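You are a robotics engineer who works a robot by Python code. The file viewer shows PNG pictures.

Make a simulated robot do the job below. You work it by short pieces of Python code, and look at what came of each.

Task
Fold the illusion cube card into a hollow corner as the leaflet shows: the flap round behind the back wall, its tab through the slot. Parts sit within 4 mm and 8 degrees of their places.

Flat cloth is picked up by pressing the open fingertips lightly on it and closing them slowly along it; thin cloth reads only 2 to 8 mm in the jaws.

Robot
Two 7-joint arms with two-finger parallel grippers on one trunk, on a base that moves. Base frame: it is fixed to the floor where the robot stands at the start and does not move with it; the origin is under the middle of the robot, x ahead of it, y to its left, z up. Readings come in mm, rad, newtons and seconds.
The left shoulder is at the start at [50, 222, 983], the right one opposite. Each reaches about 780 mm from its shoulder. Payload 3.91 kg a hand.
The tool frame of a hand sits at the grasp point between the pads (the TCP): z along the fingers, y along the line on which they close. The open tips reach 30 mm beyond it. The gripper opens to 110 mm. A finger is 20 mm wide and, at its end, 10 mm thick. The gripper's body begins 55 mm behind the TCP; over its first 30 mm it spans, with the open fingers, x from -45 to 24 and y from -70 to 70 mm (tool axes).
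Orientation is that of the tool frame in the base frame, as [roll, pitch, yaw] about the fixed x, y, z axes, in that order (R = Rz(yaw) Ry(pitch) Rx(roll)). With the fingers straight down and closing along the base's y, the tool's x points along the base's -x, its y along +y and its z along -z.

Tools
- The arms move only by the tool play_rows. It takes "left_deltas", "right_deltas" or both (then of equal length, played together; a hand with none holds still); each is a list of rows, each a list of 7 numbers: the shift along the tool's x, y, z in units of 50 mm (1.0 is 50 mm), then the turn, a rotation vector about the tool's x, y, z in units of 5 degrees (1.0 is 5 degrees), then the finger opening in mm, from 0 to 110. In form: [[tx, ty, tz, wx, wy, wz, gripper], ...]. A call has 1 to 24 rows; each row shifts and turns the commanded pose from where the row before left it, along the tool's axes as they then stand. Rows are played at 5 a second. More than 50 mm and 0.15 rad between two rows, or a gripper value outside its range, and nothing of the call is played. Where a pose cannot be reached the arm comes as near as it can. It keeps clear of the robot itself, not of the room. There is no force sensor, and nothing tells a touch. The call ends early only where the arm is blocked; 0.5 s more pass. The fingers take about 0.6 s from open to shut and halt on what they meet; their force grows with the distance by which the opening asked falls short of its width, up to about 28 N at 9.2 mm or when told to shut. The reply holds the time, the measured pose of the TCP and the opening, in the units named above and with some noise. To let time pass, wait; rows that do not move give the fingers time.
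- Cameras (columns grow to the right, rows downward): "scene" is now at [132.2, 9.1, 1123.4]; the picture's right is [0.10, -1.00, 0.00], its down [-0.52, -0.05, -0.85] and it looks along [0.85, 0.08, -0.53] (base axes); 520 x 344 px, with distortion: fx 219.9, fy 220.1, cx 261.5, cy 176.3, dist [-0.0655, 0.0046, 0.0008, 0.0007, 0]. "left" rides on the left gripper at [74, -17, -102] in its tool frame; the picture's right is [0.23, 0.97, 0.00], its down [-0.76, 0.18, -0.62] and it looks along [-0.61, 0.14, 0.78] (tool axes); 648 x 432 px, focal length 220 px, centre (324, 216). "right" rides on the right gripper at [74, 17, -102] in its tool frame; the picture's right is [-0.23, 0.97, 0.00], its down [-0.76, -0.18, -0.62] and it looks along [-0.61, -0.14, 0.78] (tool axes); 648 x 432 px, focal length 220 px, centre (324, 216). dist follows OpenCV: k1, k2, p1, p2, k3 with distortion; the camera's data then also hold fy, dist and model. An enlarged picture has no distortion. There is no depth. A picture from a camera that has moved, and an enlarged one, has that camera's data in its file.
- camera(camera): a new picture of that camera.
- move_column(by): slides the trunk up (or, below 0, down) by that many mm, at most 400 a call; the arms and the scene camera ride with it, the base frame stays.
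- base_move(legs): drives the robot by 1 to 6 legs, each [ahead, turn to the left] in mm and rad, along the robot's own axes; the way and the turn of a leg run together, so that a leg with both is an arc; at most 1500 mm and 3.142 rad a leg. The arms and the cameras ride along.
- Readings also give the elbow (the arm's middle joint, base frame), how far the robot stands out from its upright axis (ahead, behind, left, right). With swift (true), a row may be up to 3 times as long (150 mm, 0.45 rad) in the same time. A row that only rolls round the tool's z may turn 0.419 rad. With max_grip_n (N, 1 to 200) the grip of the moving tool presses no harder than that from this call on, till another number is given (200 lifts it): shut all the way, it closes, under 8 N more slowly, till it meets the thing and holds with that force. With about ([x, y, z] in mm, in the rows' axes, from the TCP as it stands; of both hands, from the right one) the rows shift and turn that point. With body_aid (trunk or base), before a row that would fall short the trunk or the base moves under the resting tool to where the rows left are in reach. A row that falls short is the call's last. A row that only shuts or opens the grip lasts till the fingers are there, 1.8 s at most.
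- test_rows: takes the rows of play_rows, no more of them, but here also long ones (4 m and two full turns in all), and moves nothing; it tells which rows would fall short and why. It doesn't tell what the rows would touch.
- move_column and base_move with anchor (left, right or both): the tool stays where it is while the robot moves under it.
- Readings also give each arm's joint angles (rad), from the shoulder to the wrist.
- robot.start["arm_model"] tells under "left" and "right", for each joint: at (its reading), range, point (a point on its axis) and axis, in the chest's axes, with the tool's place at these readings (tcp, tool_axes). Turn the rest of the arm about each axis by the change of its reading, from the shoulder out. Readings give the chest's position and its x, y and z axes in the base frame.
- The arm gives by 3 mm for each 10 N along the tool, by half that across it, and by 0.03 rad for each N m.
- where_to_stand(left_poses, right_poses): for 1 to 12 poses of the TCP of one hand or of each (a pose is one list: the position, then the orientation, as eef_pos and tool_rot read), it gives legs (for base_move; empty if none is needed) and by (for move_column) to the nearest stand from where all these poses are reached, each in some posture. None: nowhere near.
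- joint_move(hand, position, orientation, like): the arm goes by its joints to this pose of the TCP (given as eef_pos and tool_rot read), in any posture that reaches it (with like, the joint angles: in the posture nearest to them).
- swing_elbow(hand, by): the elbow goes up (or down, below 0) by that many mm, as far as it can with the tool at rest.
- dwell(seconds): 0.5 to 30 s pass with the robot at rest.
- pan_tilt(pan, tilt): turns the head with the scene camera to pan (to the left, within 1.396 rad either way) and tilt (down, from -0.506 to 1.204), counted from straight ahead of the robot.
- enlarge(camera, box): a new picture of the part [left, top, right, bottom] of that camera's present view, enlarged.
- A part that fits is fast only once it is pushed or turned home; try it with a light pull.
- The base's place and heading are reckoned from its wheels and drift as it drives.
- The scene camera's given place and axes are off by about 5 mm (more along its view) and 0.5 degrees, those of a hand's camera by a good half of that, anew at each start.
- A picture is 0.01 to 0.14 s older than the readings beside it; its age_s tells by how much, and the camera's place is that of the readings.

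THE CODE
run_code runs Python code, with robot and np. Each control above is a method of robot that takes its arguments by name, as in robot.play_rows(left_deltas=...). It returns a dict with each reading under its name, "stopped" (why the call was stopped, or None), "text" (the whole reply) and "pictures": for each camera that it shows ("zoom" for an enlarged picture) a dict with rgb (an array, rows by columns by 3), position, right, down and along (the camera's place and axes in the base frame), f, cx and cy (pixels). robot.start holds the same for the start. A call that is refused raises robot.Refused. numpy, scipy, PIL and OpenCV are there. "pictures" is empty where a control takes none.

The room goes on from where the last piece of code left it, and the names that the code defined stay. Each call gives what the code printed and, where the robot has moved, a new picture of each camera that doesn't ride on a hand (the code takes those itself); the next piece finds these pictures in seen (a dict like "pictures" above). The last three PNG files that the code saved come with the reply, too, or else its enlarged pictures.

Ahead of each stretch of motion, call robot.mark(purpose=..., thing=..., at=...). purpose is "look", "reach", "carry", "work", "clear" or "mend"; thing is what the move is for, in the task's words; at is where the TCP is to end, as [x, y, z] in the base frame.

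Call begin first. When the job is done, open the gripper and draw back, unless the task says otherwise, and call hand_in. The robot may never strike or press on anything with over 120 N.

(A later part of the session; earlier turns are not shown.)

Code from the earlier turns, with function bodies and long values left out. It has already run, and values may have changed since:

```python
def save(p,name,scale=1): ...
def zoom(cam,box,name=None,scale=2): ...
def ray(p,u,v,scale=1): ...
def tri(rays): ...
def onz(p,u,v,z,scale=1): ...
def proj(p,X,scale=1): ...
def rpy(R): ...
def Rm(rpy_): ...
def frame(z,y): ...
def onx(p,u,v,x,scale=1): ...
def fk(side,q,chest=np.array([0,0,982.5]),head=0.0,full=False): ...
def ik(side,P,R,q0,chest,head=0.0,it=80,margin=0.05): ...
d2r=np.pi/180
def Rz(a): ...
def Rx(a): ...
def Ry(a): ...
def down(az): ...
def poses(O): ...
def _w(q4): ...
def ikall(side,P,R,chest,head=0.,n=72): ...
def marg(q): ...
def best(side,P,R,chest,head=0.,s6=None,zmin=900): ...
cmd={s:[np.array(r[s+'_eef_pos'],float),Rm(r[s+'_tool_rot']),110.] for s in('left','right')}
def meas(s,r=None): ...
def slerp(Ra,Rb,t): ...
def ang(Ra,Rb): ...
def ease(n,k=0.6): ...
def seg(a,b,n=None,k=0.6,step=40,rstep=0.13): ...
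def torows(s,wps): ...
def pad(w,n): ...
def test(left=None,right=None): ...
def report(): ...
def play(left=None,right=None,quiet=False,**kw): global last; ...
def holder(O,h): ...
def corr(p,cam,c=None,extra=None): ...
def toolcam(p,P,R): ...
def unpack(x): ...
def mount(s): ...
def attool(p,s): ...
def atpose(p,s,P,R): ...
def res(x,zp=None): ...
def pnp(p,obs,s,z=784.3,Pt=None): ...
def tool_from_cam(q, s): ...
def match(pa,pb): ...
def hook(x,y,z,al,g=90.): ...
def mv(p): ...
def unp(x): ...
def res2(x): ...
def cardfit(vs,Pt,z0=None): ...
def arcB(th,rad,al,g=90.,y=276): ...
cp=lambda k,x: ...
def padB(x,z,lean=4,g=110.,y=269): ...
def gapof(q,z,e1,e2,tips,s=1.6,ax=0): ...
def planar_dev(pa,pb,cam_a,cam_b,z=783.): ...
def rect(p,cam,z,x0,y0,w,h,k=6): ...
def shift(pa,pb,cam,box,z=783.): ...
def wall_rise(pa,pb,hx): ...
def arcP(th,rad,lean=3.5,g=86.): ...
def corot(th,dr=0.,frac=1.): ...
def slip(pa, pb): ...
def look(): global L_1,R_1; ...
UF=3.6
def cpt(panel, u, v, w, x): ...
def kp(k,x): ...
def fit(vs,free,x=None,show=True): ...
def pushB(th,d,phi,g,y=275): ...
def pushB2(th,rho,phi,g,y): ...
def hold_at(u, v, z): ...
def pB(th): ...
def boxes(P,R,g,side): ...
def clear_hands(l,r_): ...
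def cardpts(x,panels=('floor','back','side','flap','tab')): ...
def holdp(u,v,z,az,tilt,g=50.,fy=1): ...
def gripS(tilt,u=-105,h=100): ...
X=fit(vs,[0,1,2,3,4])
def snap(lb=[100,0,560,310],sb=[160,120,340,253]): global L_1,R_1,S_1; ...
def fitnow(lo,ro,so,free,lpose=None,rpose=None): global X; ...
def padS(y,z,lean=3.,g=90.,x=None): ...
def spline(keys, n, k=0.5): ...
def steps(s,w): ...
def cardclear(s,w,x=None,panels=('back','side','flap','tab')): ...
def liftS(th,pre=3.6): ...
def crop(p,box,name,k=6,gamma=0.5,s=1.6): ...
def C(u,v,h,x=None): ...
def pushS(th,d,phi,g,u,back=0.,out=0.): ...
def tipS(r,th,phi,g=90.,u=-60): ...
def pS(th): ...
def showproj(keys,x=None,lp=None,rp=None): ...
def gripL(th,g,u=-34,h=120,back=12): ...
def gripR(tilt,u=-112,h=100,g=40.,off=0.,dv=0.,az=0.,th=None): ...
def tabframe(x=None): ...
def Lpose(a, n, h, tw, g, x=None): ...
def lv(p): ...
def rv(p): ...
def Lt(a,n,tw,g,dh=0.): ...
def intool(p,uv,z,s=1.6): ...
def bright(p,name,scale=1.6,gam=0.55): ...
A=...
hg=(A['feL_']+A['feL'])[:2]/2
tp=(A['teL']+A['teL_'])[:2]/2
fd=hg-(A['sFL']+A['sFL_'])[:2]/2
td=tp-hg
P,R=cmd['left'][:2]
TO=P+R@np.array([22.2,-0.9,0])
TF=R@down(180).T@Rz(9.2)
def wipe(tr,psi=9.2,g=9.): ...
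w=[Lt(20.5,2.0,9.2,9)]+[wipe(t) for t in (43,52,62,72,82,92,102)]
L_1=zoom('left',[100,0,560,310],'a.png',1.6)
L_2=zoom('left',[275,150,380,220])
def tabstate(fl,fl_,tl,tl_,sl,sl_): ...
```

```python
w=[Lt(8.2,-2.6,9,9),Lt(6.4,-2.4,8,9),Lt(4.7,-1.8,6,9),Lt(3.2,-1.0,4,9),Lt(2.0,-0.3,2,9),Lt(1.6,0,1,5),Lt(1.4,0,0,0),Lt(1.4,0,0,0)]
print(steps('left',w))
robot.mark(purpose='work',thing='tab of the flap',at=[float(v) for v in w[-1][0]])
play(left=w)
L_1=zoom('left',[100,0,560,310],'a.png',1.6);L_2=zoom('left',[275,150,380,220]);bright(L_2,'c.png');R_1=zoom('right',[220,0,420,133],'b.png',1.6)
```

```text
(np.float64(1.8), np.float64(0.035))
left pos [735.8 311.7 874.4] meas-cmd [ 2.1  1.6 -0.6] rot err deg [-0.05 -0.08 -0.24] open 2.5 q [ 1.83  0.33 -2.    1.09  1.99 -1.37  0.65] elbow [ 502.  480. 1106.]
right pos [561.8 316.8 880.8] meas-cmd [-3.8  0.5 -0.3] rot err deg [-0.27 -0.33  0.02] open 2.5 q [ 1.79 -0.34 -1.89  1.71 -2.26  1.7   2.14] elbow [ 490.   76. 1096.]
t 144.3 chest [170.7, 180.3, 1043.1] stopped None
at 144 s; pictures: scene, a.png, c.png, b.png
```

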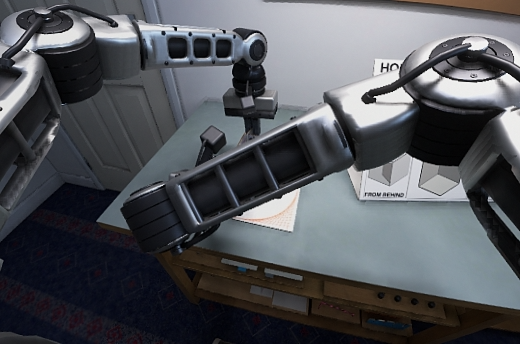

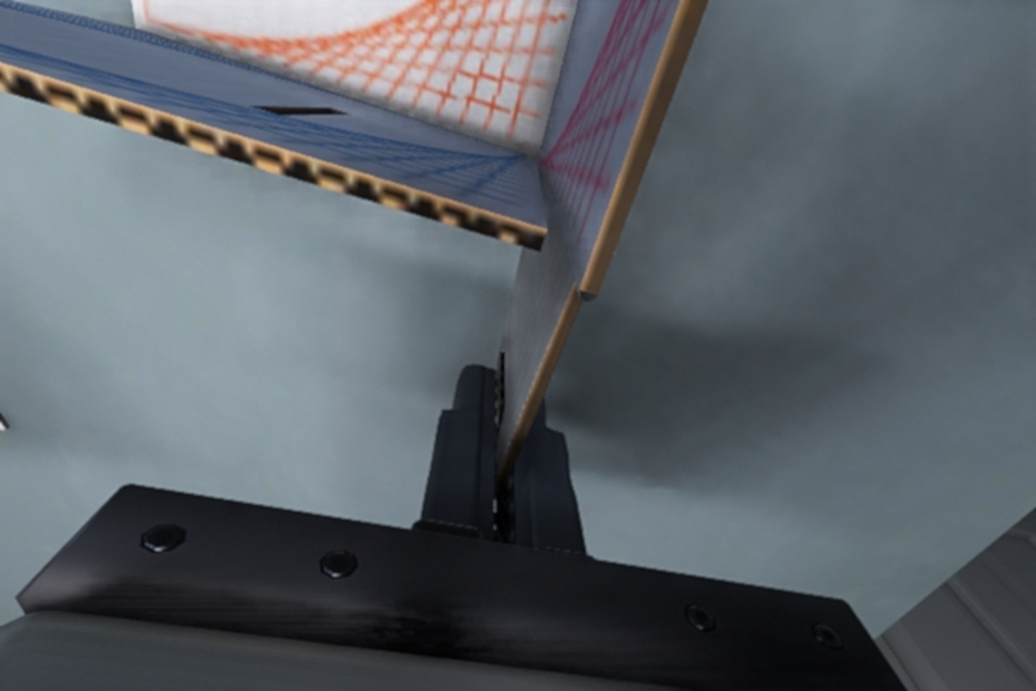

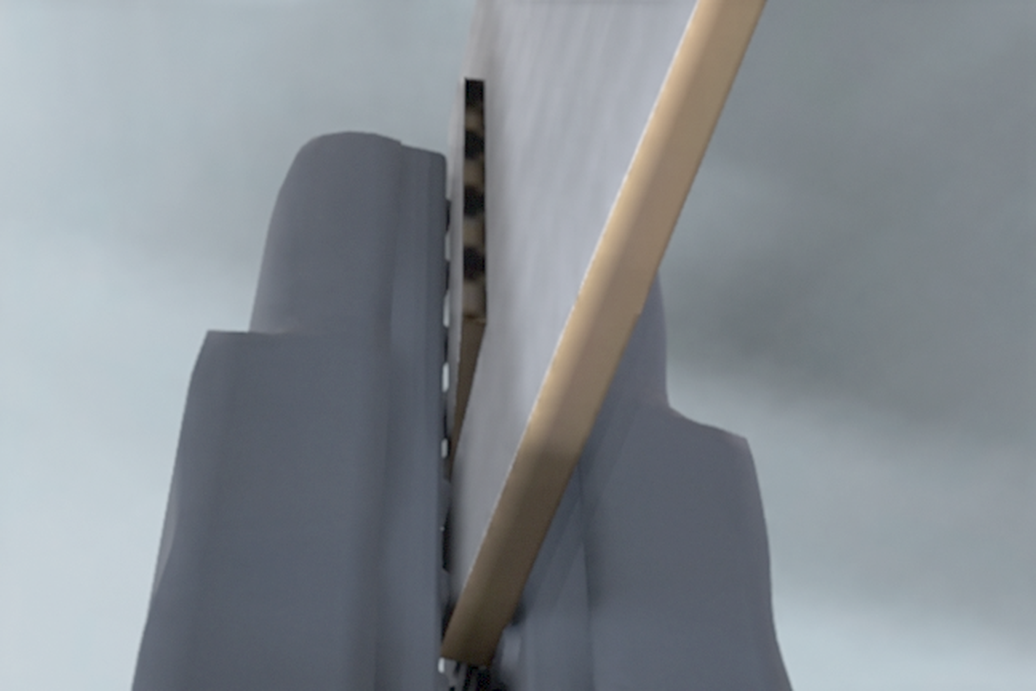

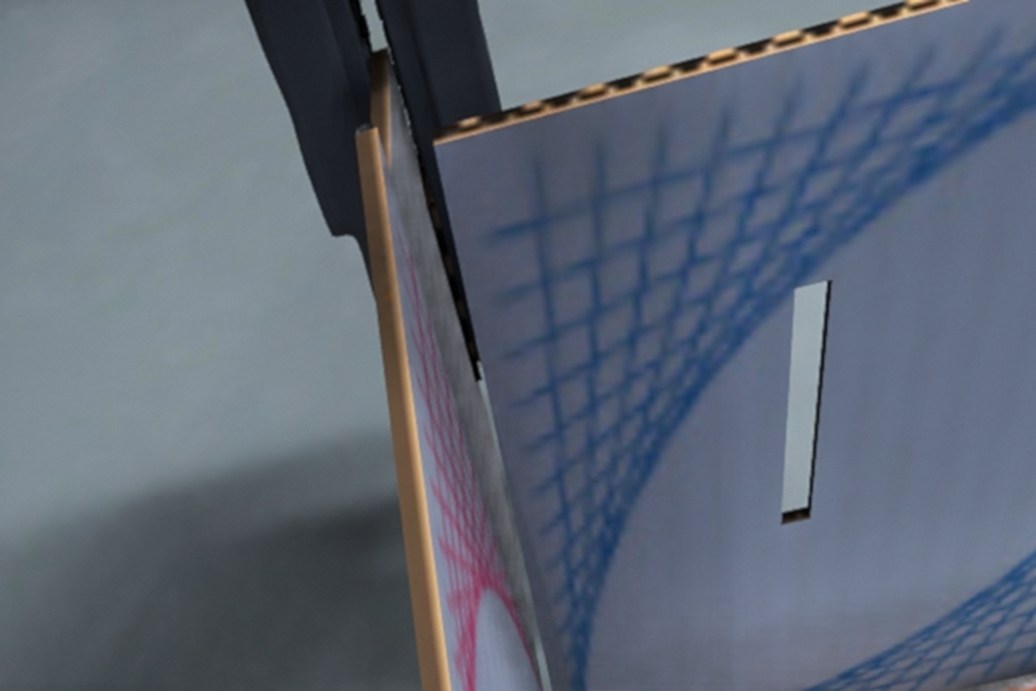

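```python
TH=2.7;X[8]=1.35;X[2]=782.45
def topgap(p,b,s1,s2,z=910.2):
    q=corr(lv(p),'left');B,S1,S2=[onz(q,*uv,z,1.6) for uv in(b,s1,s2)];d=(S2-S1)/np.linalg.norm(S2-S1)
    return round(float(np.linalg.norm(np.cross(B-S1,d))),2),round(float(np.degrees(np.arctan2(-d[1],-d[0]))),2),B.round(1),S1.round(1)
print(topgap(L_1,(547,230),(581,292),(683,0)))
R_1=robot.camera(camera='right')['pictures']['right'];save(R_1,'b.png',1.6)
L_3=zoom('left',[300,70,405,140],'a.png',1.6)
```

```text
(6.95, -1.59, array([672.5, 305.3, 910.2]), array([678.9, 312. , 910.2]))
at 144 s; pictures: b.png, a.png
```

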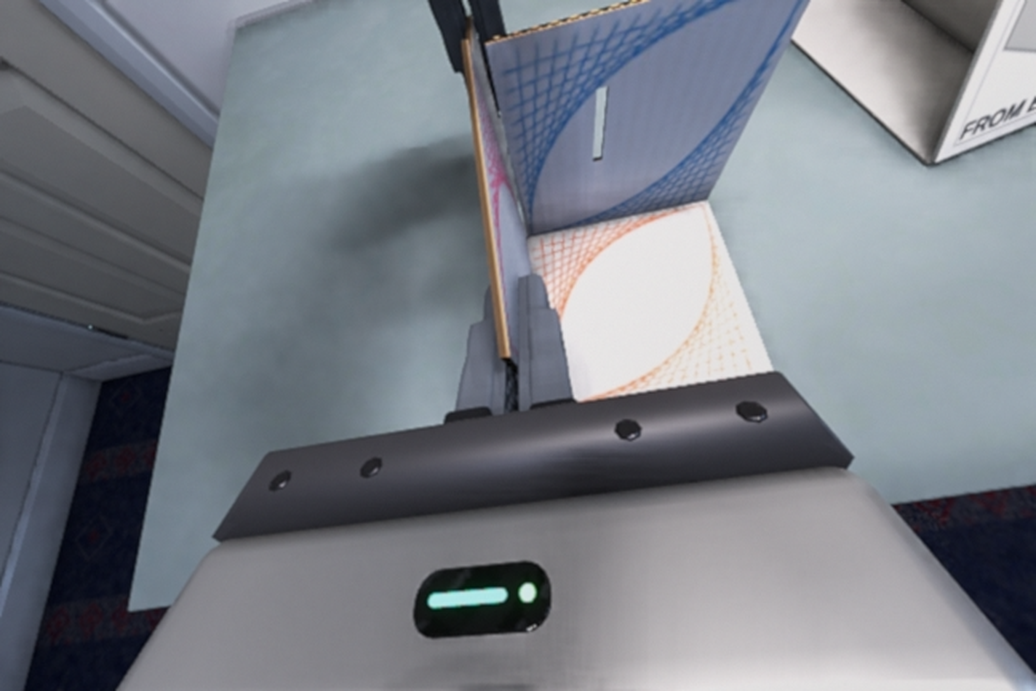

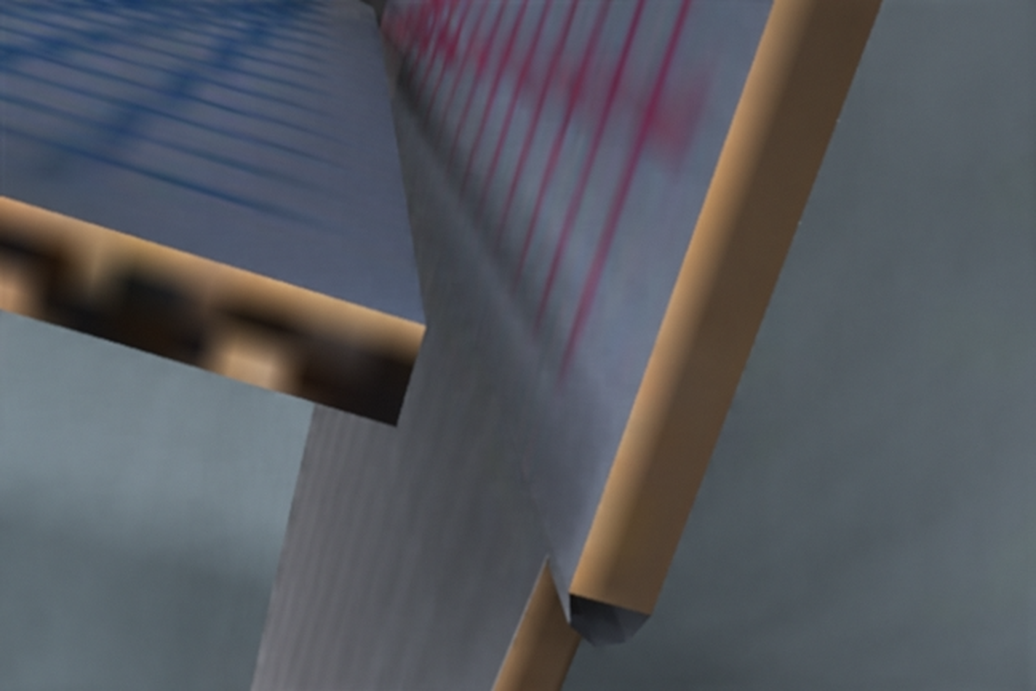

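```python
X[:]=[677.5,307,782.45,-1.8,90.6,87.1,-0.8,91,1.35]
def rollR(p,deg):
    c=C(0,0,0);Q=Rz(X[3])@Rx(deg)@Rz(-X[3]);return [c+Q@(p[0]-c),Q@p[1],p[2]]
def swing(phi,psi,g,htip=68.,r=39.,out=0.,x=None):
    x=X if x is None else x
    c,s=np.cos(phi*d2r),np.sin(phi*d2r);K=np.array([UF+r*c+(1.35+out)*s,-r*s+(1.35+out)*c,htip])
    F=Rz(x[3])@Rx(x[5]-90);R=F@Rz(-psi)@down(180)
    return [C(0,0,0,x)+F@K-R@np.array([-10,g/2,30]),R,g]
X2=X.copy();X2[5]=89.4
a=cmd['left']
keys=[[a[0]+np.array([1.5,0,2]),a[1],30.],swing(0,8,42,118,r=56,out=15,x=X2),swing(0,28,66,143,r=50,out=13,x=X2),swing(0,43,80,132,r=42,out=10,x=X2),swing(0,45,80,95,r=40,out=8,x=X2),swing(0,45,80,72,r=39,out=5,x=X2)]
w=[[a[0]+np.array([.7,0,0]),a[1],16.],keys[0]]+spline(keys,13)
wr=[cmd['right']]*5+[rollR(cmd['right'],2.3*t) for t in ease(7,0.6)]
print(steps('left',w));print([int(clear_hands(p,wr[-1])) for p in w]);print(cardclear('left',w,X2,panels=('back','side')),cardclear('left',w,X2,panels=('flap','tab')))
t=test(left=w,right=wr)
```

```text
(np.float64(23.7), np.float64(0.116))
[95, 96, 92, 87, 81, 77, 74, 72, 69, 66, 64, 62, 57, 56, 57]
[35, 37, 43, 40, 34, 27, 20, 16, 14, 12, 8, 9, 11, 12, 12] [3, 4, 5, 9, 17, 21, 28, 32, 33, 30, 25, 16, 9, 8, 6]
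15 rows: every row is in reach
at 144 s; pictures: scene
```

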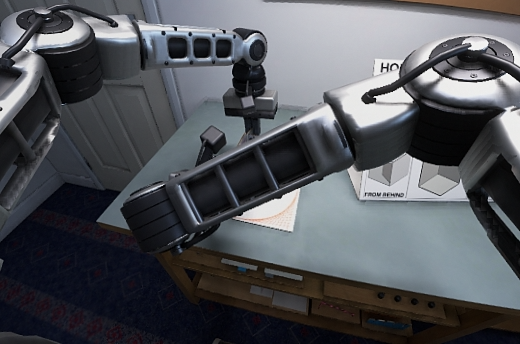

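```python
robot.mark(purpose='clear',thing='tab of the flap',at=[float(v) for v in keys[0][0]])
play(left=w[:2])
L_1=zoom('left',[100,0,560,310],'a.png',1.6);L_2=zoom('left',[270,160,390,240]);bright(L_2,'c.png')
```

```text
left pos [734.4 312.3 877.5] meas-cmd [-0.8  2.2  0.5] rot err deg [ 0.07  0.44 -0.19] open 29.8 q [ 1.83  0.33 -2.    1.08  1.99 -1.38  0.65] elbow [ 500.  482. 1108.]
right pos [564.5 315.8 881.5] meas-cmd [-1.1 -0.5  0.4] rot err deg [-0.24 -0.21 -0.16] open 2.5 q [ 1.79 -0.34 -1.9   1.7  -2.26  1.7   2.13] elbow [ 492.   76. 1095.]
t 145.4 chest [170.8, 180.2, 1043.1] stopped None
at 146 s; pictures: scene, a.png, c.png
```

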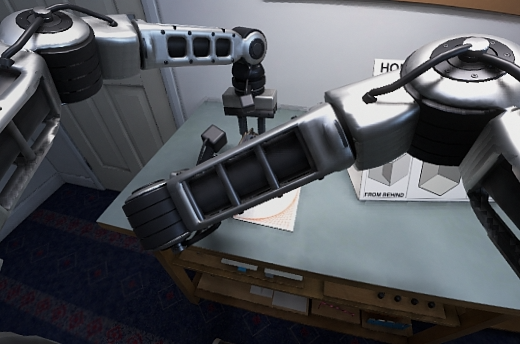

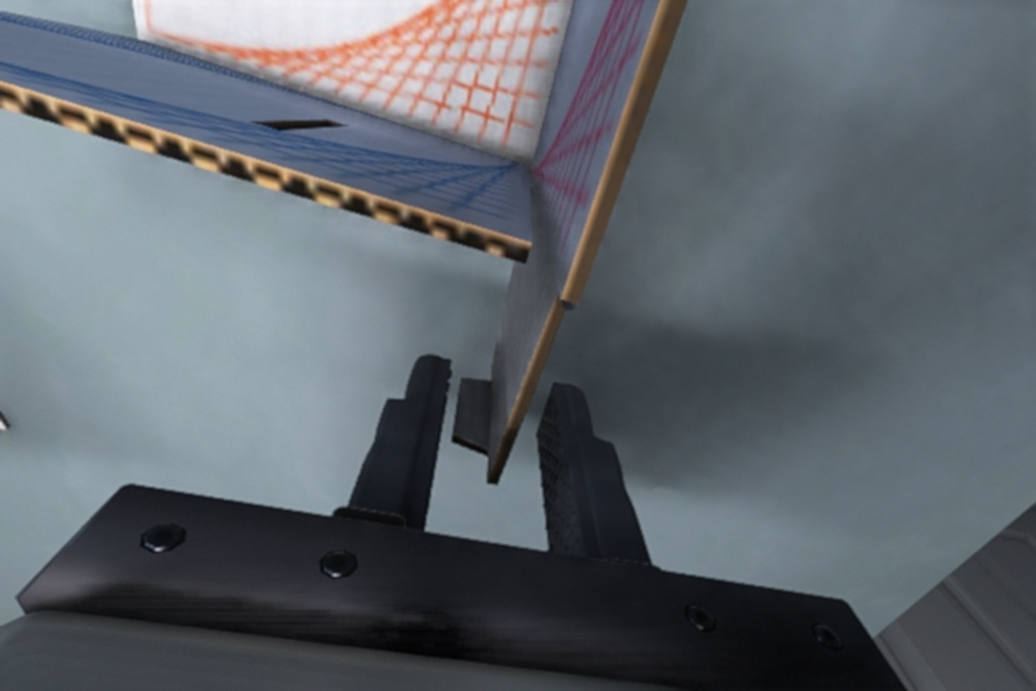

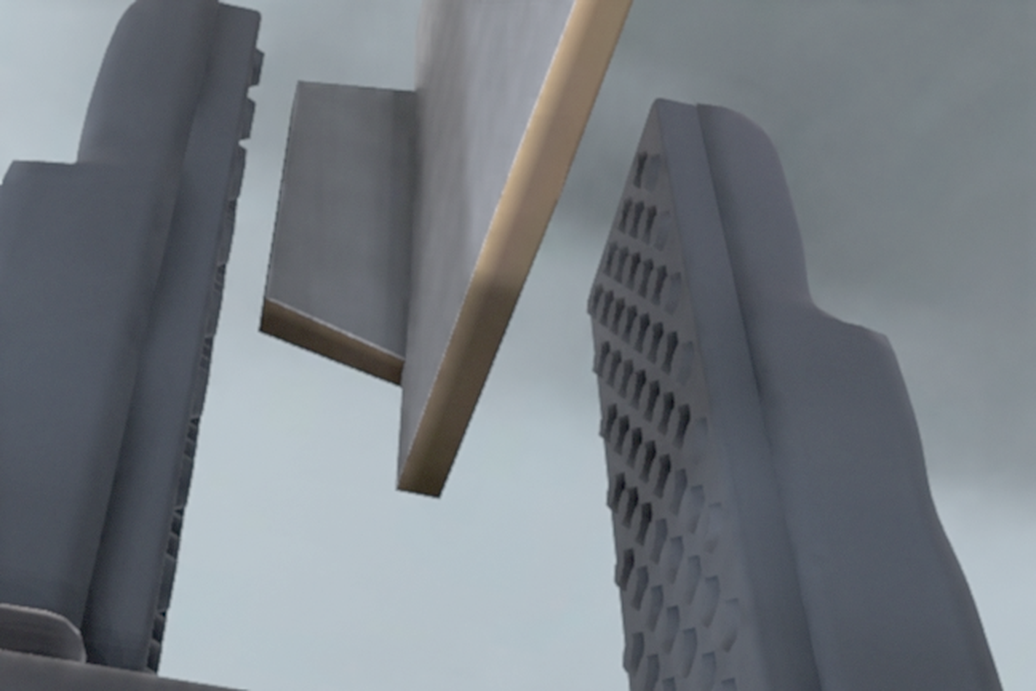

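```python
tabstate((397,490),(440,497),(266,297),(260,331),(561,300),(579,303))
print(intool(L_2,(298,82),845.0),intool(L_2,(403,360),880.5),intool(L_2,(415,92),841.0))
print(topgap(L_1,(532,243),(561,300),(661,0)))
```

```text
{'feL_': array([  2.7,   0.1, -15.6]), 'feL': array([  2.5,  -2.6, -15.5]), 'teL': array([  3.8, -12.1,   0.6]), 'teL_': array([  1. , -12. ,   0.6]), 'sFL': array([ 52.6,  -1.9, -33.1]), 'sFL_': array([ 52.8,   0.8, -33.2])}
hinge [ 2.6  -1.25] tip [  2.4  -12.05] len 10.8 50.1 flap dir -0.8 tab dir -88.9 tab angle 88.1
[  3.2 -11.9  32.5] [ 3.6 -2.7 -3.4] [ 2.6 -2.3 36.1]
(6.26, -1.9, array([676.3, 303.9, 910.2]), array([682.7, 309.9, 910.2]))
at 146 s; pictures: none, as the robot has not moved
```

```python
X[:]=[678.5,306,782.45,-1.85,90.6,87.2,0,88,1.35];X2=X.copy();X2[5]=88.7
keys=[cmd['left'],swing(0,8,44,118,r=56,out=15,x=X2),swing(0,29,70,143,r=49,out=13,x=X2),swing(0,43,84,132,r=41,out=10,x=X2),swing(0,45,84,95,r=40,out=8,x=X2),swing(0,45,84,72,r=39,out=5,x=X2)]
w=spline(keys,13)
wr=[cmd['right']]*3+[rollR(cmd['right'],1.5*t) for t in ease(7,0.6)]
print(steps('left',w));print([int(clear_hands(p,wr[-1])) for p in w]);print(cardclear('left',w,X2,panels=('back','side')),cardclear('left',w,X2,panels=('flap','tab')))
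robot.mark(purpose='reach',thing='flap of the side wall',at=[float(v) for v in w[-1][0]])
play(left=w,right=wr);rest=cmd['right'][:2];X[:]=X2
L_1=robot.camera(camera='left')['pictures']['left'];save(L_1,'a.png',1.6);R_1=zoom('right',[220,0,420,133],'b.png',1.6)
```

```text
(np.float64(23.7), np.float64(0.113))
[92, 88, 82, 78, 75, 72, 69, 65, 62, 60, 58, 57, 56]
[43, 40, 34, 27, 19, 15, 15, 13, 11, 12, 14, 15, 15] [4, 10, 18, 22, 28, 32, 33, 31, 25, 16, 10, 8, 6]
left pos [683.8 291.6 885.2] meas-cmd [-0.1 -0.3  1.8] rot err deg [ 0.02  0.06 -0.17] open 84.0 q [ 1.86  0.42 -1.93  1.38  1.9  -1.38  0.07] elbow [ 492.  505. 1118.]
right pos [564.1 314.  880.7] meas-cmd [-1.4  0.3 -0.5] rot err deg [-0.22 -0.01 -0.04] open 2.5 q [ 1.78 -0.32 -1.89  1.72 -2.28  1.69  2.16] elbow [ 493.   70. 1097.]
t 148.7 chest [170.8, 179.2, 1043.7] stopped None
at 149 s; pictures: scene, a.png, b.png
```

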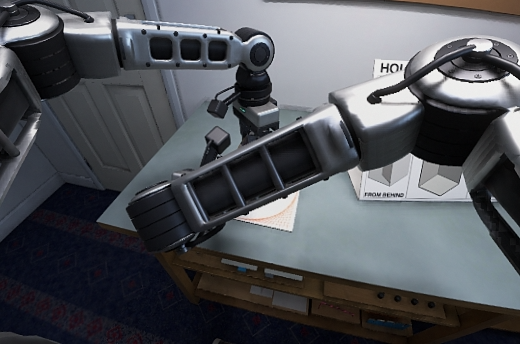

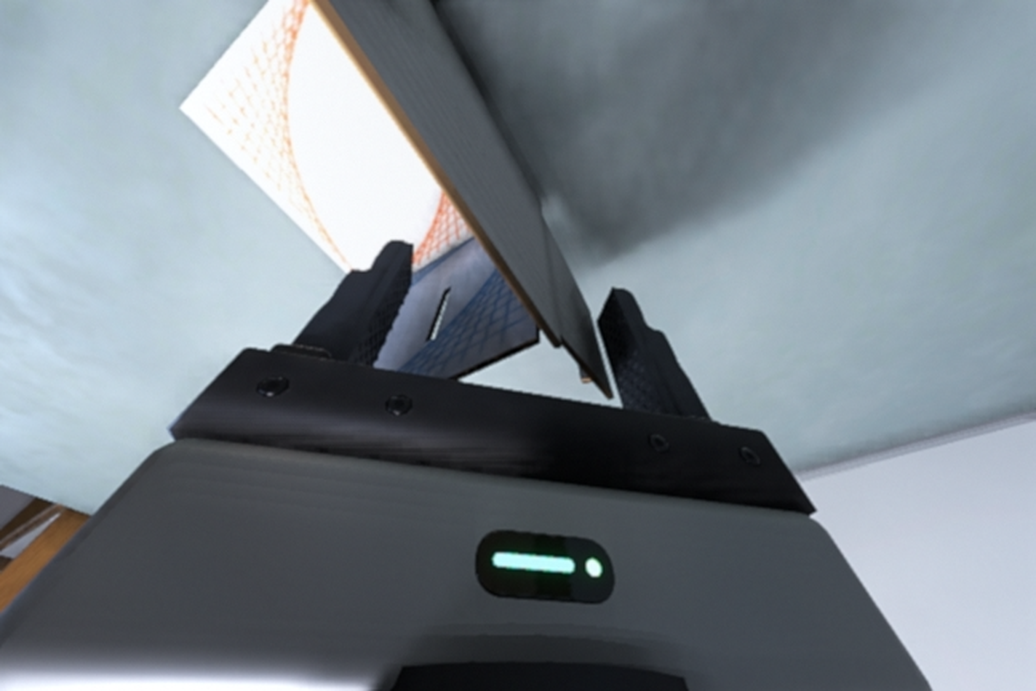

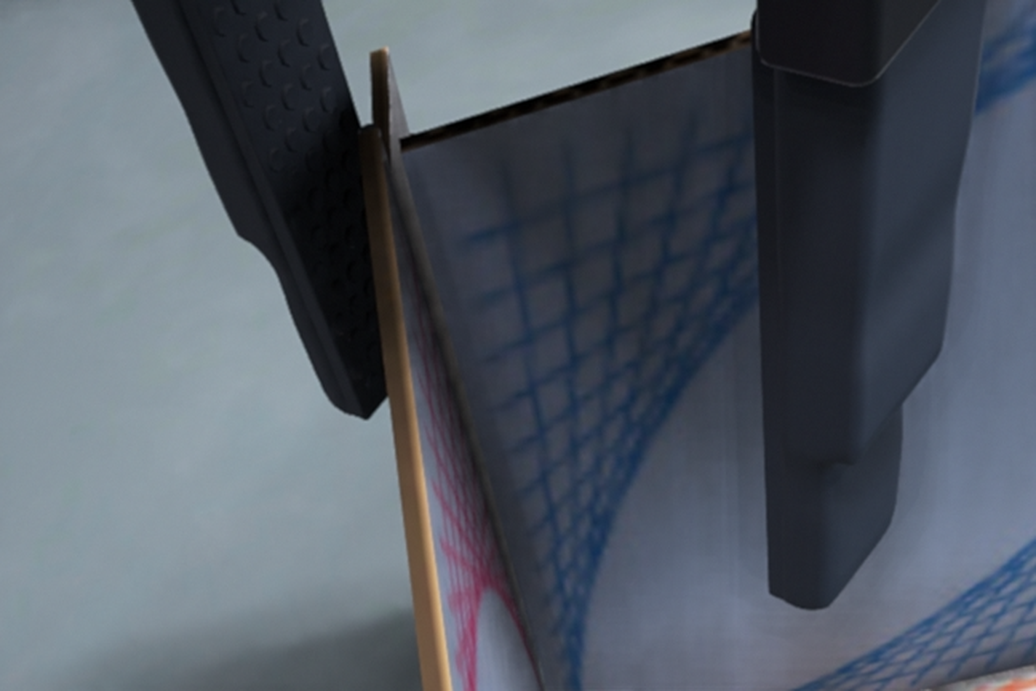

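```python
def sw(phi,g=None): return swing(phi,45+phi/2,float(np.interp(phi,[0,20,40,60],[84,70,54,36])) if g is None else g,np.interp(phi,[0,20],[71,68]))
ph=[0,4,10,17,25,33,41,49,56,62,67,70.5,72]
w=[sw(p) for p in ph]
print(steps('left',w));print([int(clear_hands(p,cmd['right'])) for p in w]);print(cardclear('left',w,panels=('back','side')))
t=test(left=w)
if 'every row' in t['text']:
    robot.mark(purpose='work',thing='flap of the side wall',at=[float(v) for v in w[-1][0]])
    play(left=w)
    L_1=zoom('left',[190,110,430,270]);bright(L_1,'a.png');R_1=zoom('right',[260,0,440,120]);bright(R_1,'b.png',gam=0.7)
```

```text
(np.float64(5.1), np.float64(0.07))
[54, 57, 58, 56, 55, 54, 54, 54, 55, 55, 52, 50, 50]
[15, 15, 15, 15, 15, 14, 13, 11, 10, 10, 14, 15, 14]
13 rows: every row is in reach
left pos [676.2 280.6 880.2] meas-cmd [1.  1.9 0.5] rot err deg [0.3  0.1  0.31] open 35.9 q [ 1.82  0.41 -1.87  1.41  1.84 -1.4  -0.5 ] elbow [ 494.  506. 1109.]
right pos [563.7 313.4 880. ] meas-cmd [-1.8 -0.3 -1.2] rot err deg [-0.27  0.11 -0.82] open 2.5 q [ 1.78 -0.33 -1.9   1.71 -2.27  1.7   2.17] elbow [ 493.   73. 1096.]
t 151.6 chest [172.0, 178.8, 1045.2] stopped None
at 152 s; pictures: scene, a.png, b.png
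```

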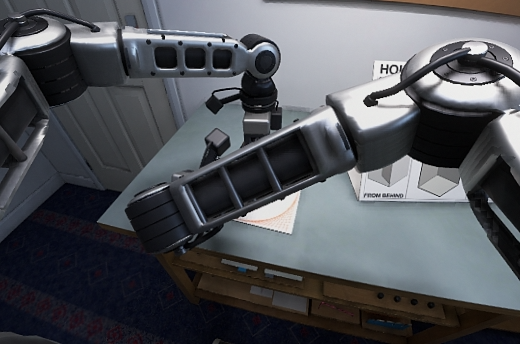

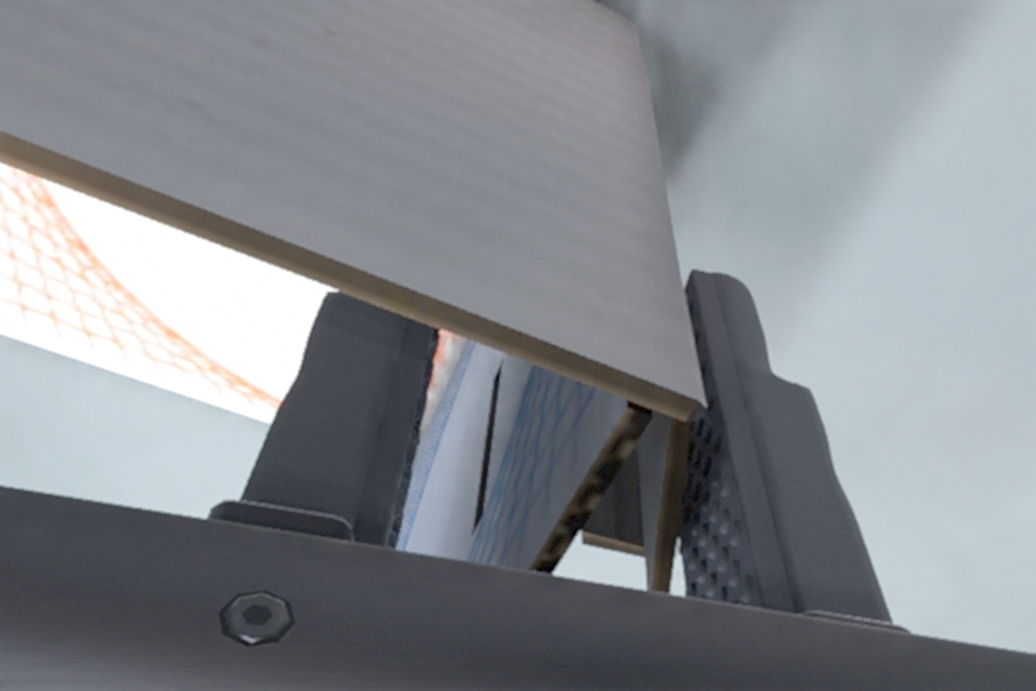

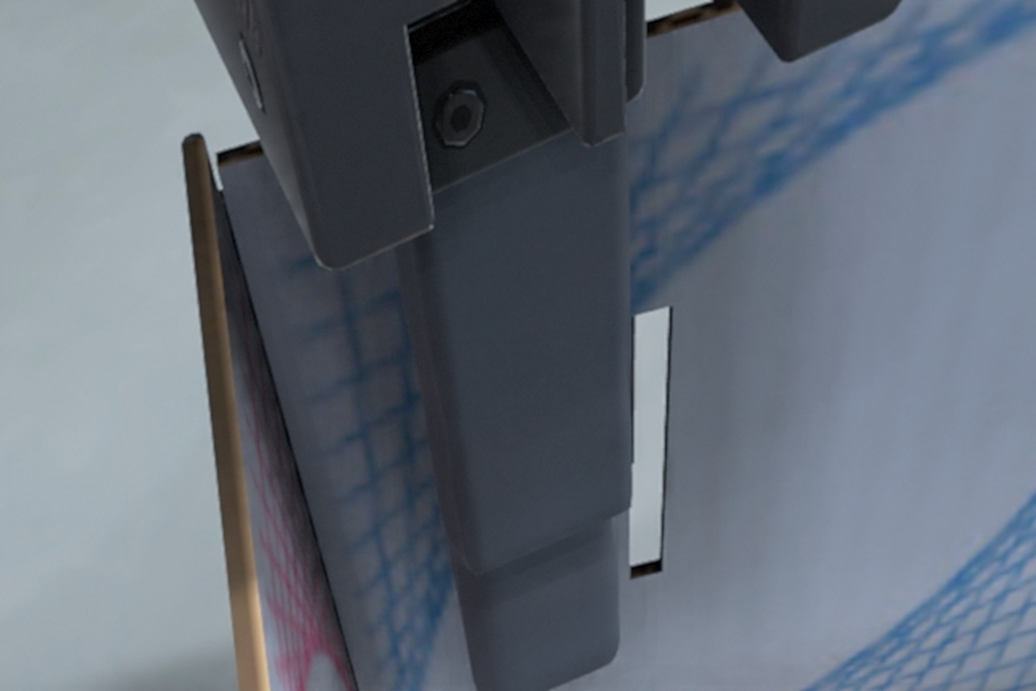

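```python
L_2=zoom('left',[285,180,375,240]);bright(L_2,'a.png');R_2=zoom('right',[325,45,415,105]);bright(R_2,'b.png',gam=0.7)
R_3=zoom('right',[270,10,330,50]);bright(R_3,'c.png',gam=0.7)
```

```text
at 152 s; pictures: a.png, b.png, c.png
```

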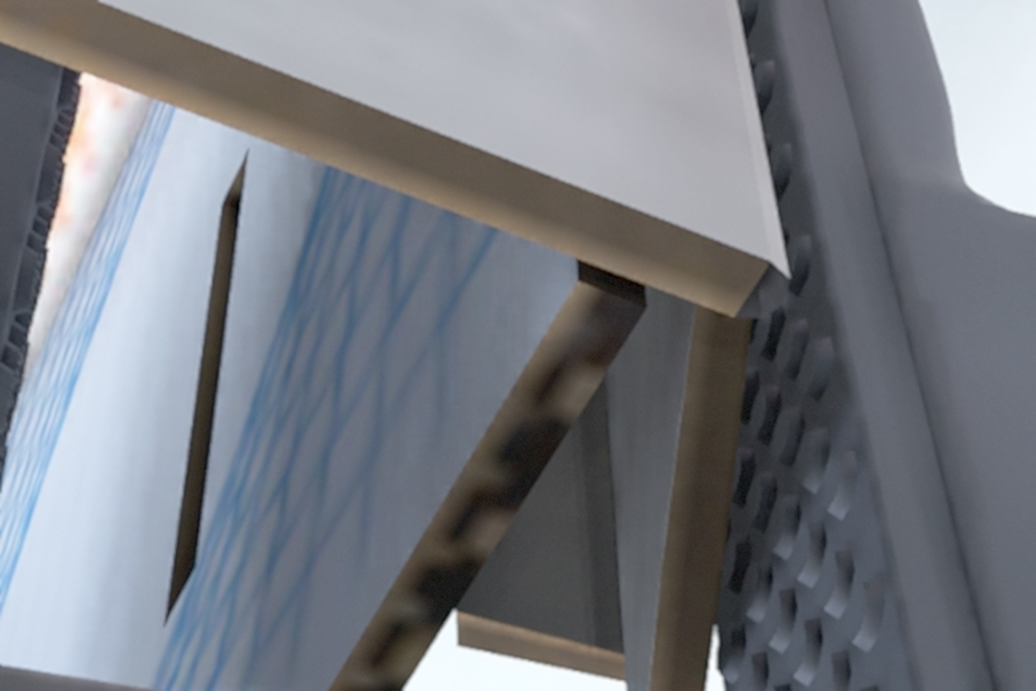

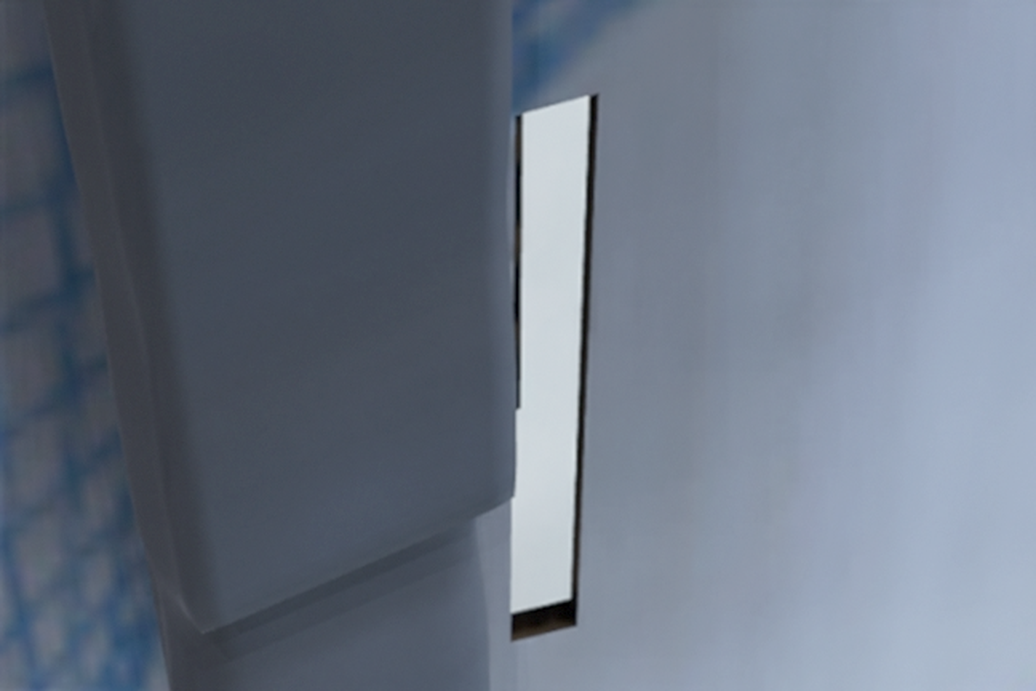

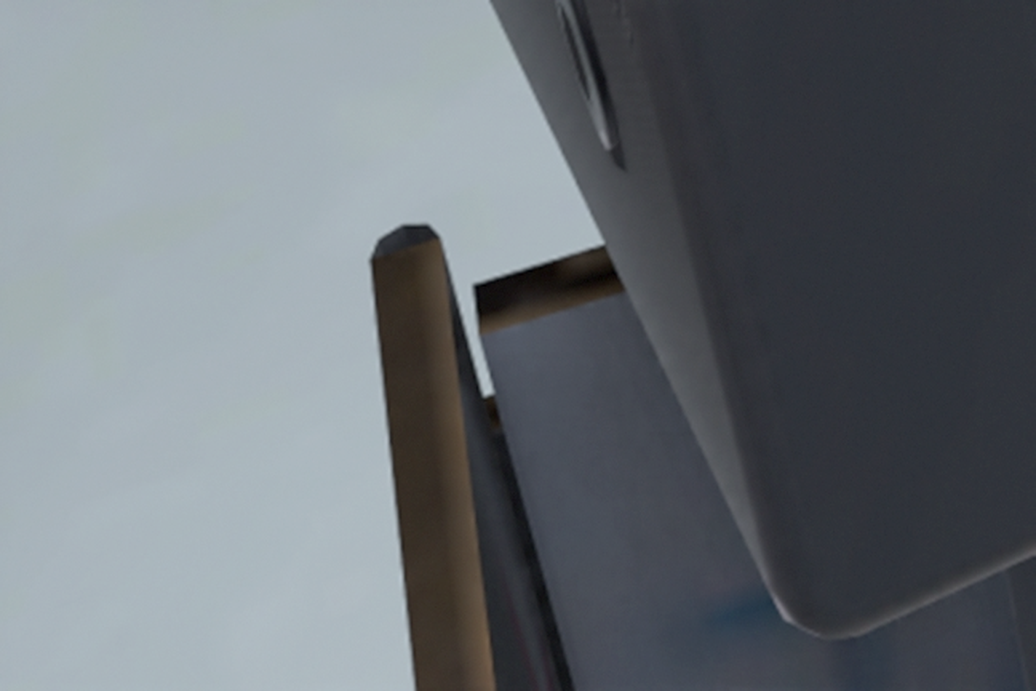

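```python
ql=corr(lv(L_2),'left');z0=781.1
B0=onz(ql,579,281,z0+129.1,1.6);B1=onz(ql,330,690,z0+129.1,1.6);ev=(B0-B1)/np.linalg.norm(B0-B1);eu=np.cross(ev,[0,0,1.])
print('yaw',np.degrees(np.arctan2(eu[1],eu[0])).round(2),B0.round(1))
for k,uv,h in(('sFL',(736,317),129.2),('sFL_',(770,262),129.2),('bFL_',(645,306),129.1),('slnL',(247,151),58.8),('slnR',(223,205),58.8),('slfL',(193,568),99.9),('slfR',(165,627),99.9),('teL',(458,611),95.8),('teL_',(458,645),95.8)):
    p=onz(ql,*uv,z0+h,1.6)-B0;print(k,round(p@eu,1),round(p@ev,1))
qr=corr(rv(R_2),'right');q3=corr(rv(R_3),'right');B2=onz(q3,480,335,z0+129.1,1.6);print('right',B2.round(1))
for k,q_,uv,h in(('sFL',q3,(441,238),129.2),('sFL_',q3,(371,260),129.2),('slfL',qr,(514,116),99.9),('slfR',qr,(599,93),99.9),('slnL',qr,(511,641),58.8),('slnR',qr,(577,625),58.8),('teR_',qr,(519,408),63.9)):
    p=onz(q_,*uv,z0+h,1.6)-B2;print(k,round(p@eu,1),round(p@ev,1))
```

```text
yaw -3.8 [673.9 302.6 910.2]
sFL 5.9 1.0
sFL_ 5.8 3.7
bFL_ 2.7 -0.0
slnL 0.3 -46.0
slnR 0.5 -50.9
slfL 0.0 -46.2
slfR 0.2 -51.2
teL 16.5 -46.8
teL_ 17.7 -49.4
right [680.7 305.8 910.2]
sFL 5.8 1.1
sFL_ 5.8 3.9
slfL -0.0 -45.7
slfR -0.0 -51.1
slnL -1.1 -45.3
slnR -1.1 -50.5
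teR_ 16.4 -48.9
at 152 s; pictures: none, as the robot has not moved
```

```python
O=B0+2.25*eu+1.35*ev;X[0],X[1]=O[:2]+np.array([0.5,0.7]);X[3]=-3.2;X[5]=89.5;X[6]=66
G=swing(81,89,16,68);a=cmd['left']
print(G[0]-a[0],ang(G[1],a[1])/d2r, Rz(-X[3])@(G[0]-C(0,0,0)))
w=[[a[0]+(G[0]-a[0])*t,slerp(a[1],G[1],t),g] for t,g in((.3,32),(.55,28),(.75,24),(.92,20),(1,16))]
robot.mark(purpose='work',thing='tab through the slot',at=[float(v) for v in w[-1][0]])
play(left=w)
L_2=zoom('left',[270,170,375,240]);bright(L_2,'a.png');R_2=zoom('right',[325,45,415,105]);bright(R_2,'b.png',gam=0.7)
```

```text
[ 2.87699807 -1.94279241 -0.40207834] 9.383972512226341 [  2.86101777 -27.5935173   98.24453666]
left pos [678.3 278.3 879.7] meas-cmd [0.2 1.5 0.4] rot err deg [0.05 0.14 0.09] open 16.7 q [ 1.83  0.39 -1.88  1.39  1.85 -1.41 -0.67] elbow [ 494.  500. 1109.]
right pos [563.7 313.9 880.3] meas-cmd [-1.8  0.2 -0.9] rot err deg [-0.28 -0.01 -0.71] open 2.5 q [ 1.78 -0.33 -1.89  1.72 -2.27  1.7   2.16] elbow [ 492.   71. 1096.]
t 152.9 chest [171.9, 179.8, 1043.0] stopped None
at 153 s; pictures: scene, a.png, b.png
```

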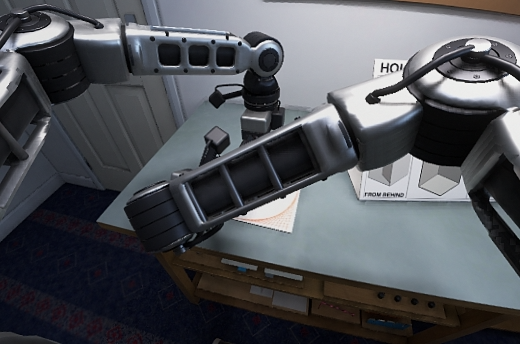

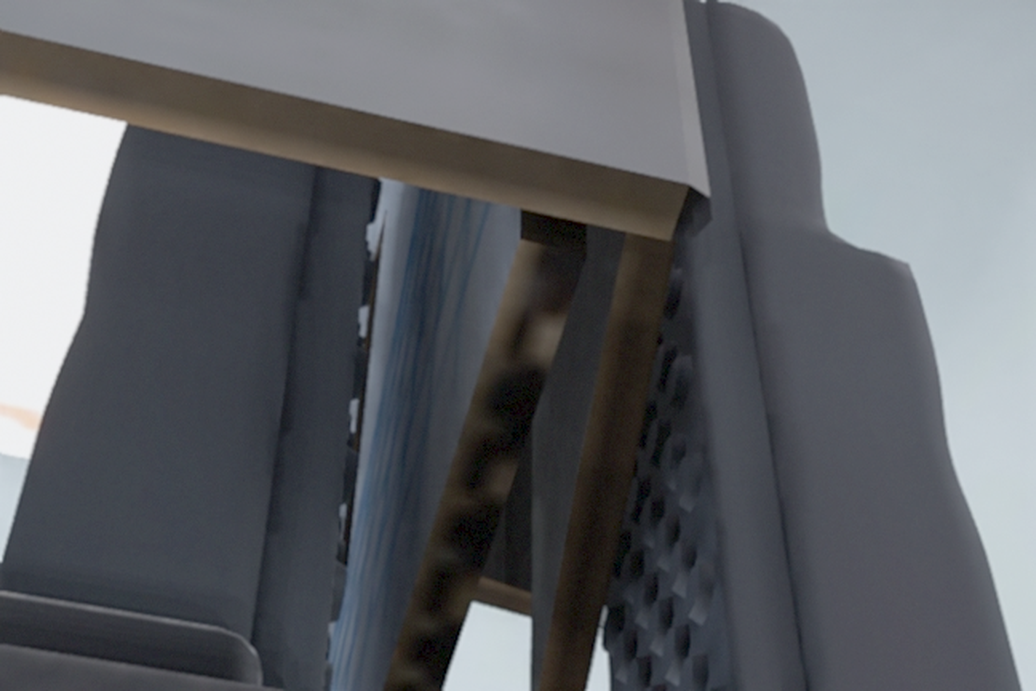

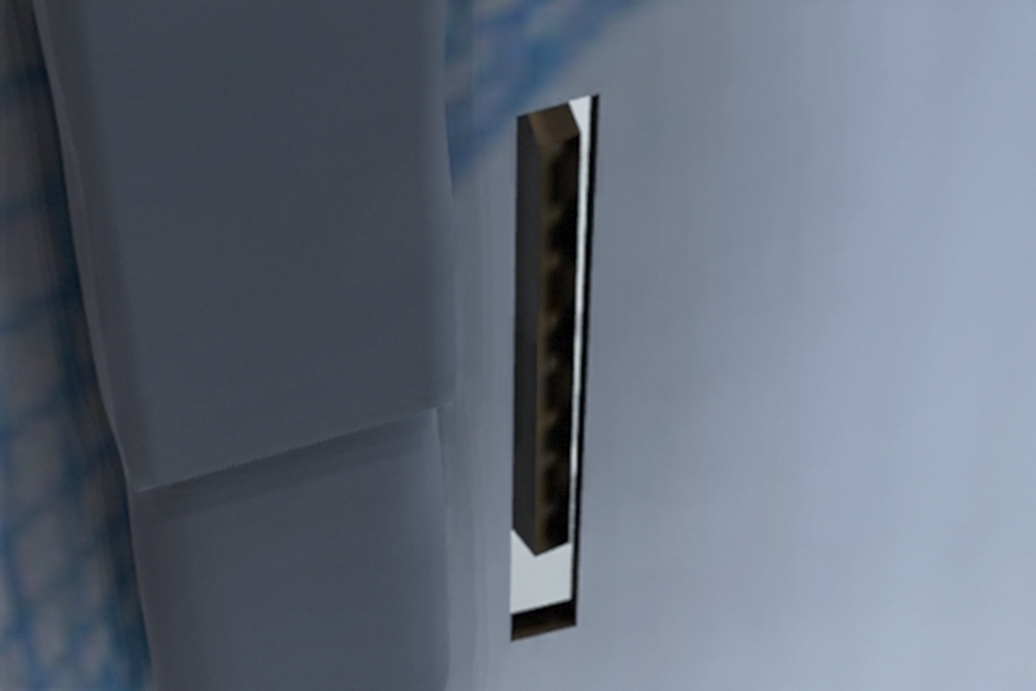

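```python
for k,uv,h in(('bFL',(520,239),129.1),('bFL_',(587,254),129.1),('b2',(388,690),129.1),('sFL',(671,240),129.2),('sFL_',(688,185),129.2),('fl_mid',(535,690),112.5)):
    print(k,intool(L_2,uv,z0+h))
```

```text
bFL [ 26.9  -4.7 -31.1]
bFL_ [ 26.8  -1.8 -31.1]
b2 [  0.2  -4.9 -30.9]
sFL [ 28.4   1.3 -31.2]
sFL_ [ 31.    1.2 -31.2]
fl_mid [-14.5   6.  -14.1]
at 153 s; pictures: none, as the robot has not moved
```

```python
a=cmd['left'];G=[a[0]+a[1]@np.array([0.6,0.0,0]),a[1]@Rz(0.4),0.]
w=[[a[0]+(G[0]-a[0])*t,slerp(a[1],G[1],t),g] for t,g in((.4,12.5),(.8,9),(1,5),(1,0),(1,0),(1,0))]
robot.mark(purpose='work',thing='tab through the slot',at=[float(v) for v in w[-1][0]])
play(left=w)
L_2=zoom('left',[270,170,375,240]);bright(L_2,'a.png');R_2=zoom('right',[325,45,415,105]);bright(R_2,'b.png',gam=0.7);R_1=robot.camera(camera='right')['pictures']['right'];save(R_1,'c.png',1.6)
```

```text
left pos [678.1 278.  879.2] meas-cmd [-0.   0.6 -0.1] rot err deg [ 0.11  0.2  -0.08] open 5.5 q [ 1.83  0.39 -1.88  1.39  1.85 -1.41 -0.68] elbow [ 494.  500. 1108.]
right pos [564.5 314.4 880.3] meas-cmd [-1.   0.7 -0.9] rot err deg [-0.18  0.1  -0.56] open 2.5 q [ 1.78 -0.32 -1.89  1.72 -2.27  1.69  2.16] elbow [ 492.   68. 1095.]
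t 154.3 chest [172.0, 179.8, 1043.0] stopped None
at 154 s; pictures: scene, a.png, b.png, c.png
```

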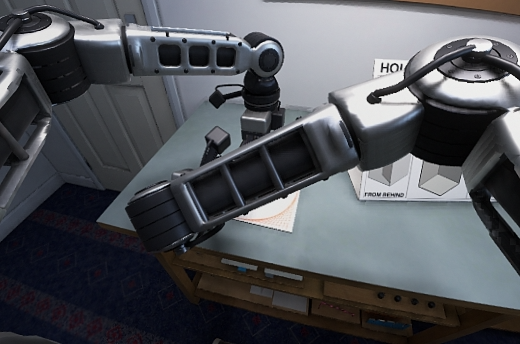

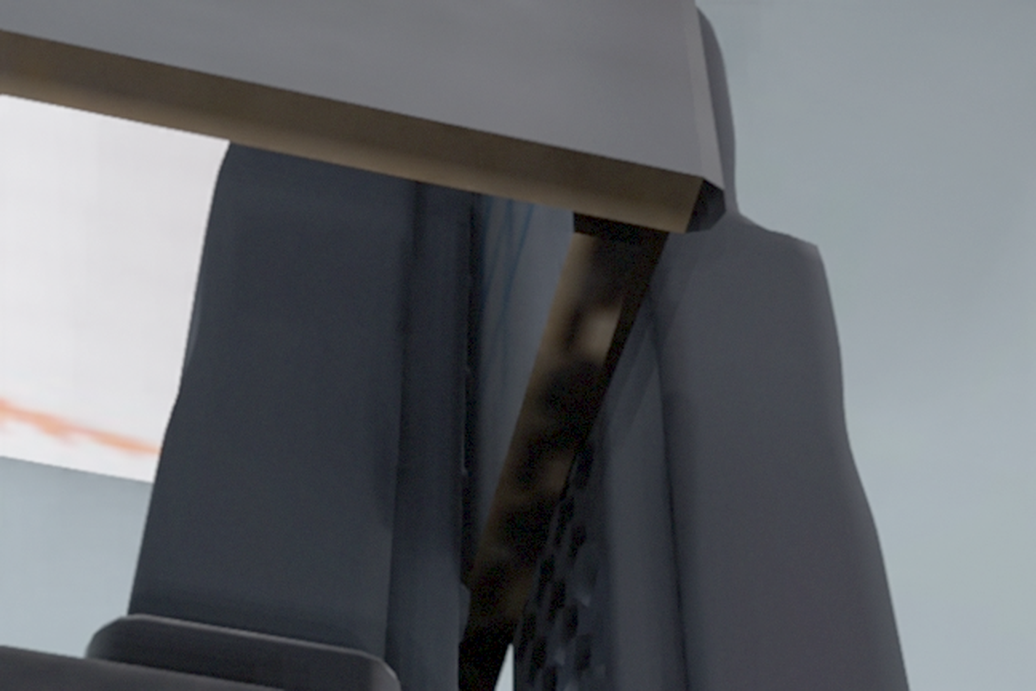

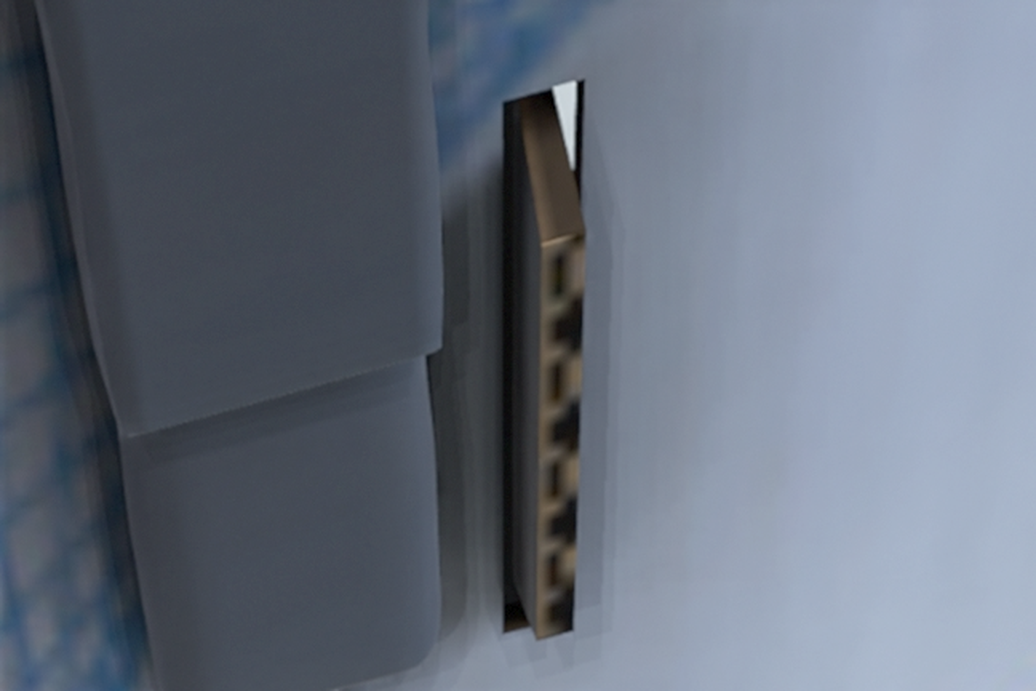

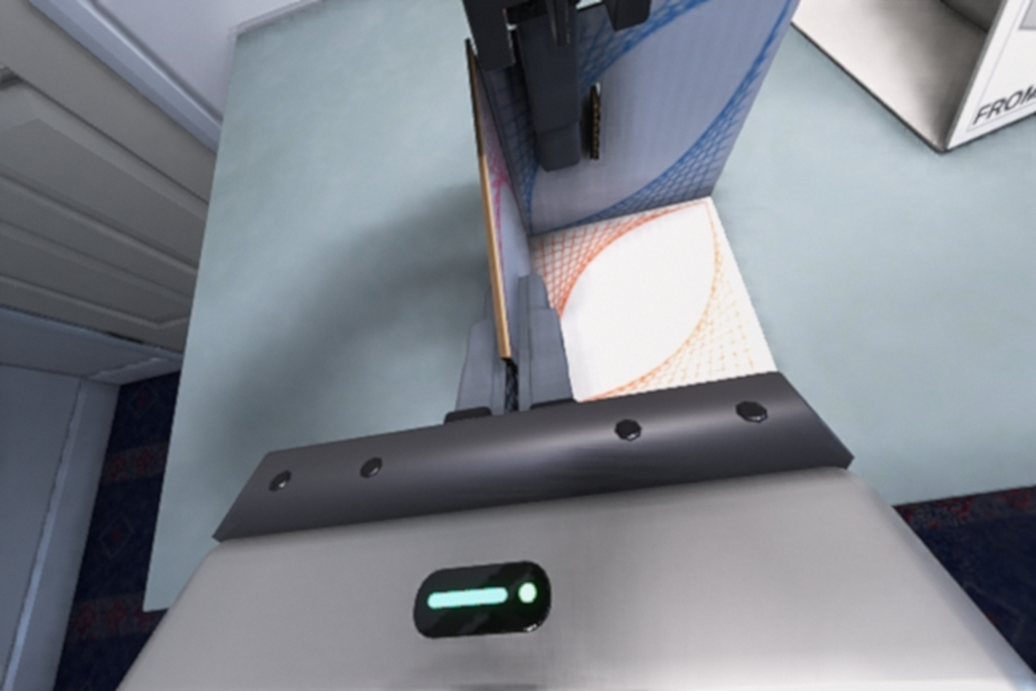

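```python
a=cmd['left']
robot.mark(purpose='clear',thing='flap of the side wall',at=[float(v) for v in a[0]])
play(left=[[a[0],a[1],9.],[a[0],a[1],13.],[a[0],a[1],13.]])
L_2=zoom('left',[270,170,375,240]);bright(L_2,'a.png');R_2=zoom('right',[325,45,415,105]);bright(R_2,'b.png',gam=0.7)
```

```text
left pos [677.6 277.7 878.2] meas-cmd [-0.5  0.3 -1.1] rot err deg [ 0.11  0.2  -0.14] open 12.5 q [ 1.83  0.39 -1.88  1.39  1.85 -1.41 -0.68] elbow [ 494.  500. 1108.]
right pos [565.3 313.8 880.3] meas-cmd [-0.2  0.1 -0.9] rot err deg [-0.09 -0.13  0.04] open 2.5 q [ 1.78 -0.32 -1.89  1.72 -2.28  1.69  2.16] elbow [ 492.   68. 1095.]
t 155.1 chest [172.0, 179.8, 1043.0] stopped None
at 155 s; pictures: scene, a.png, b.png
```

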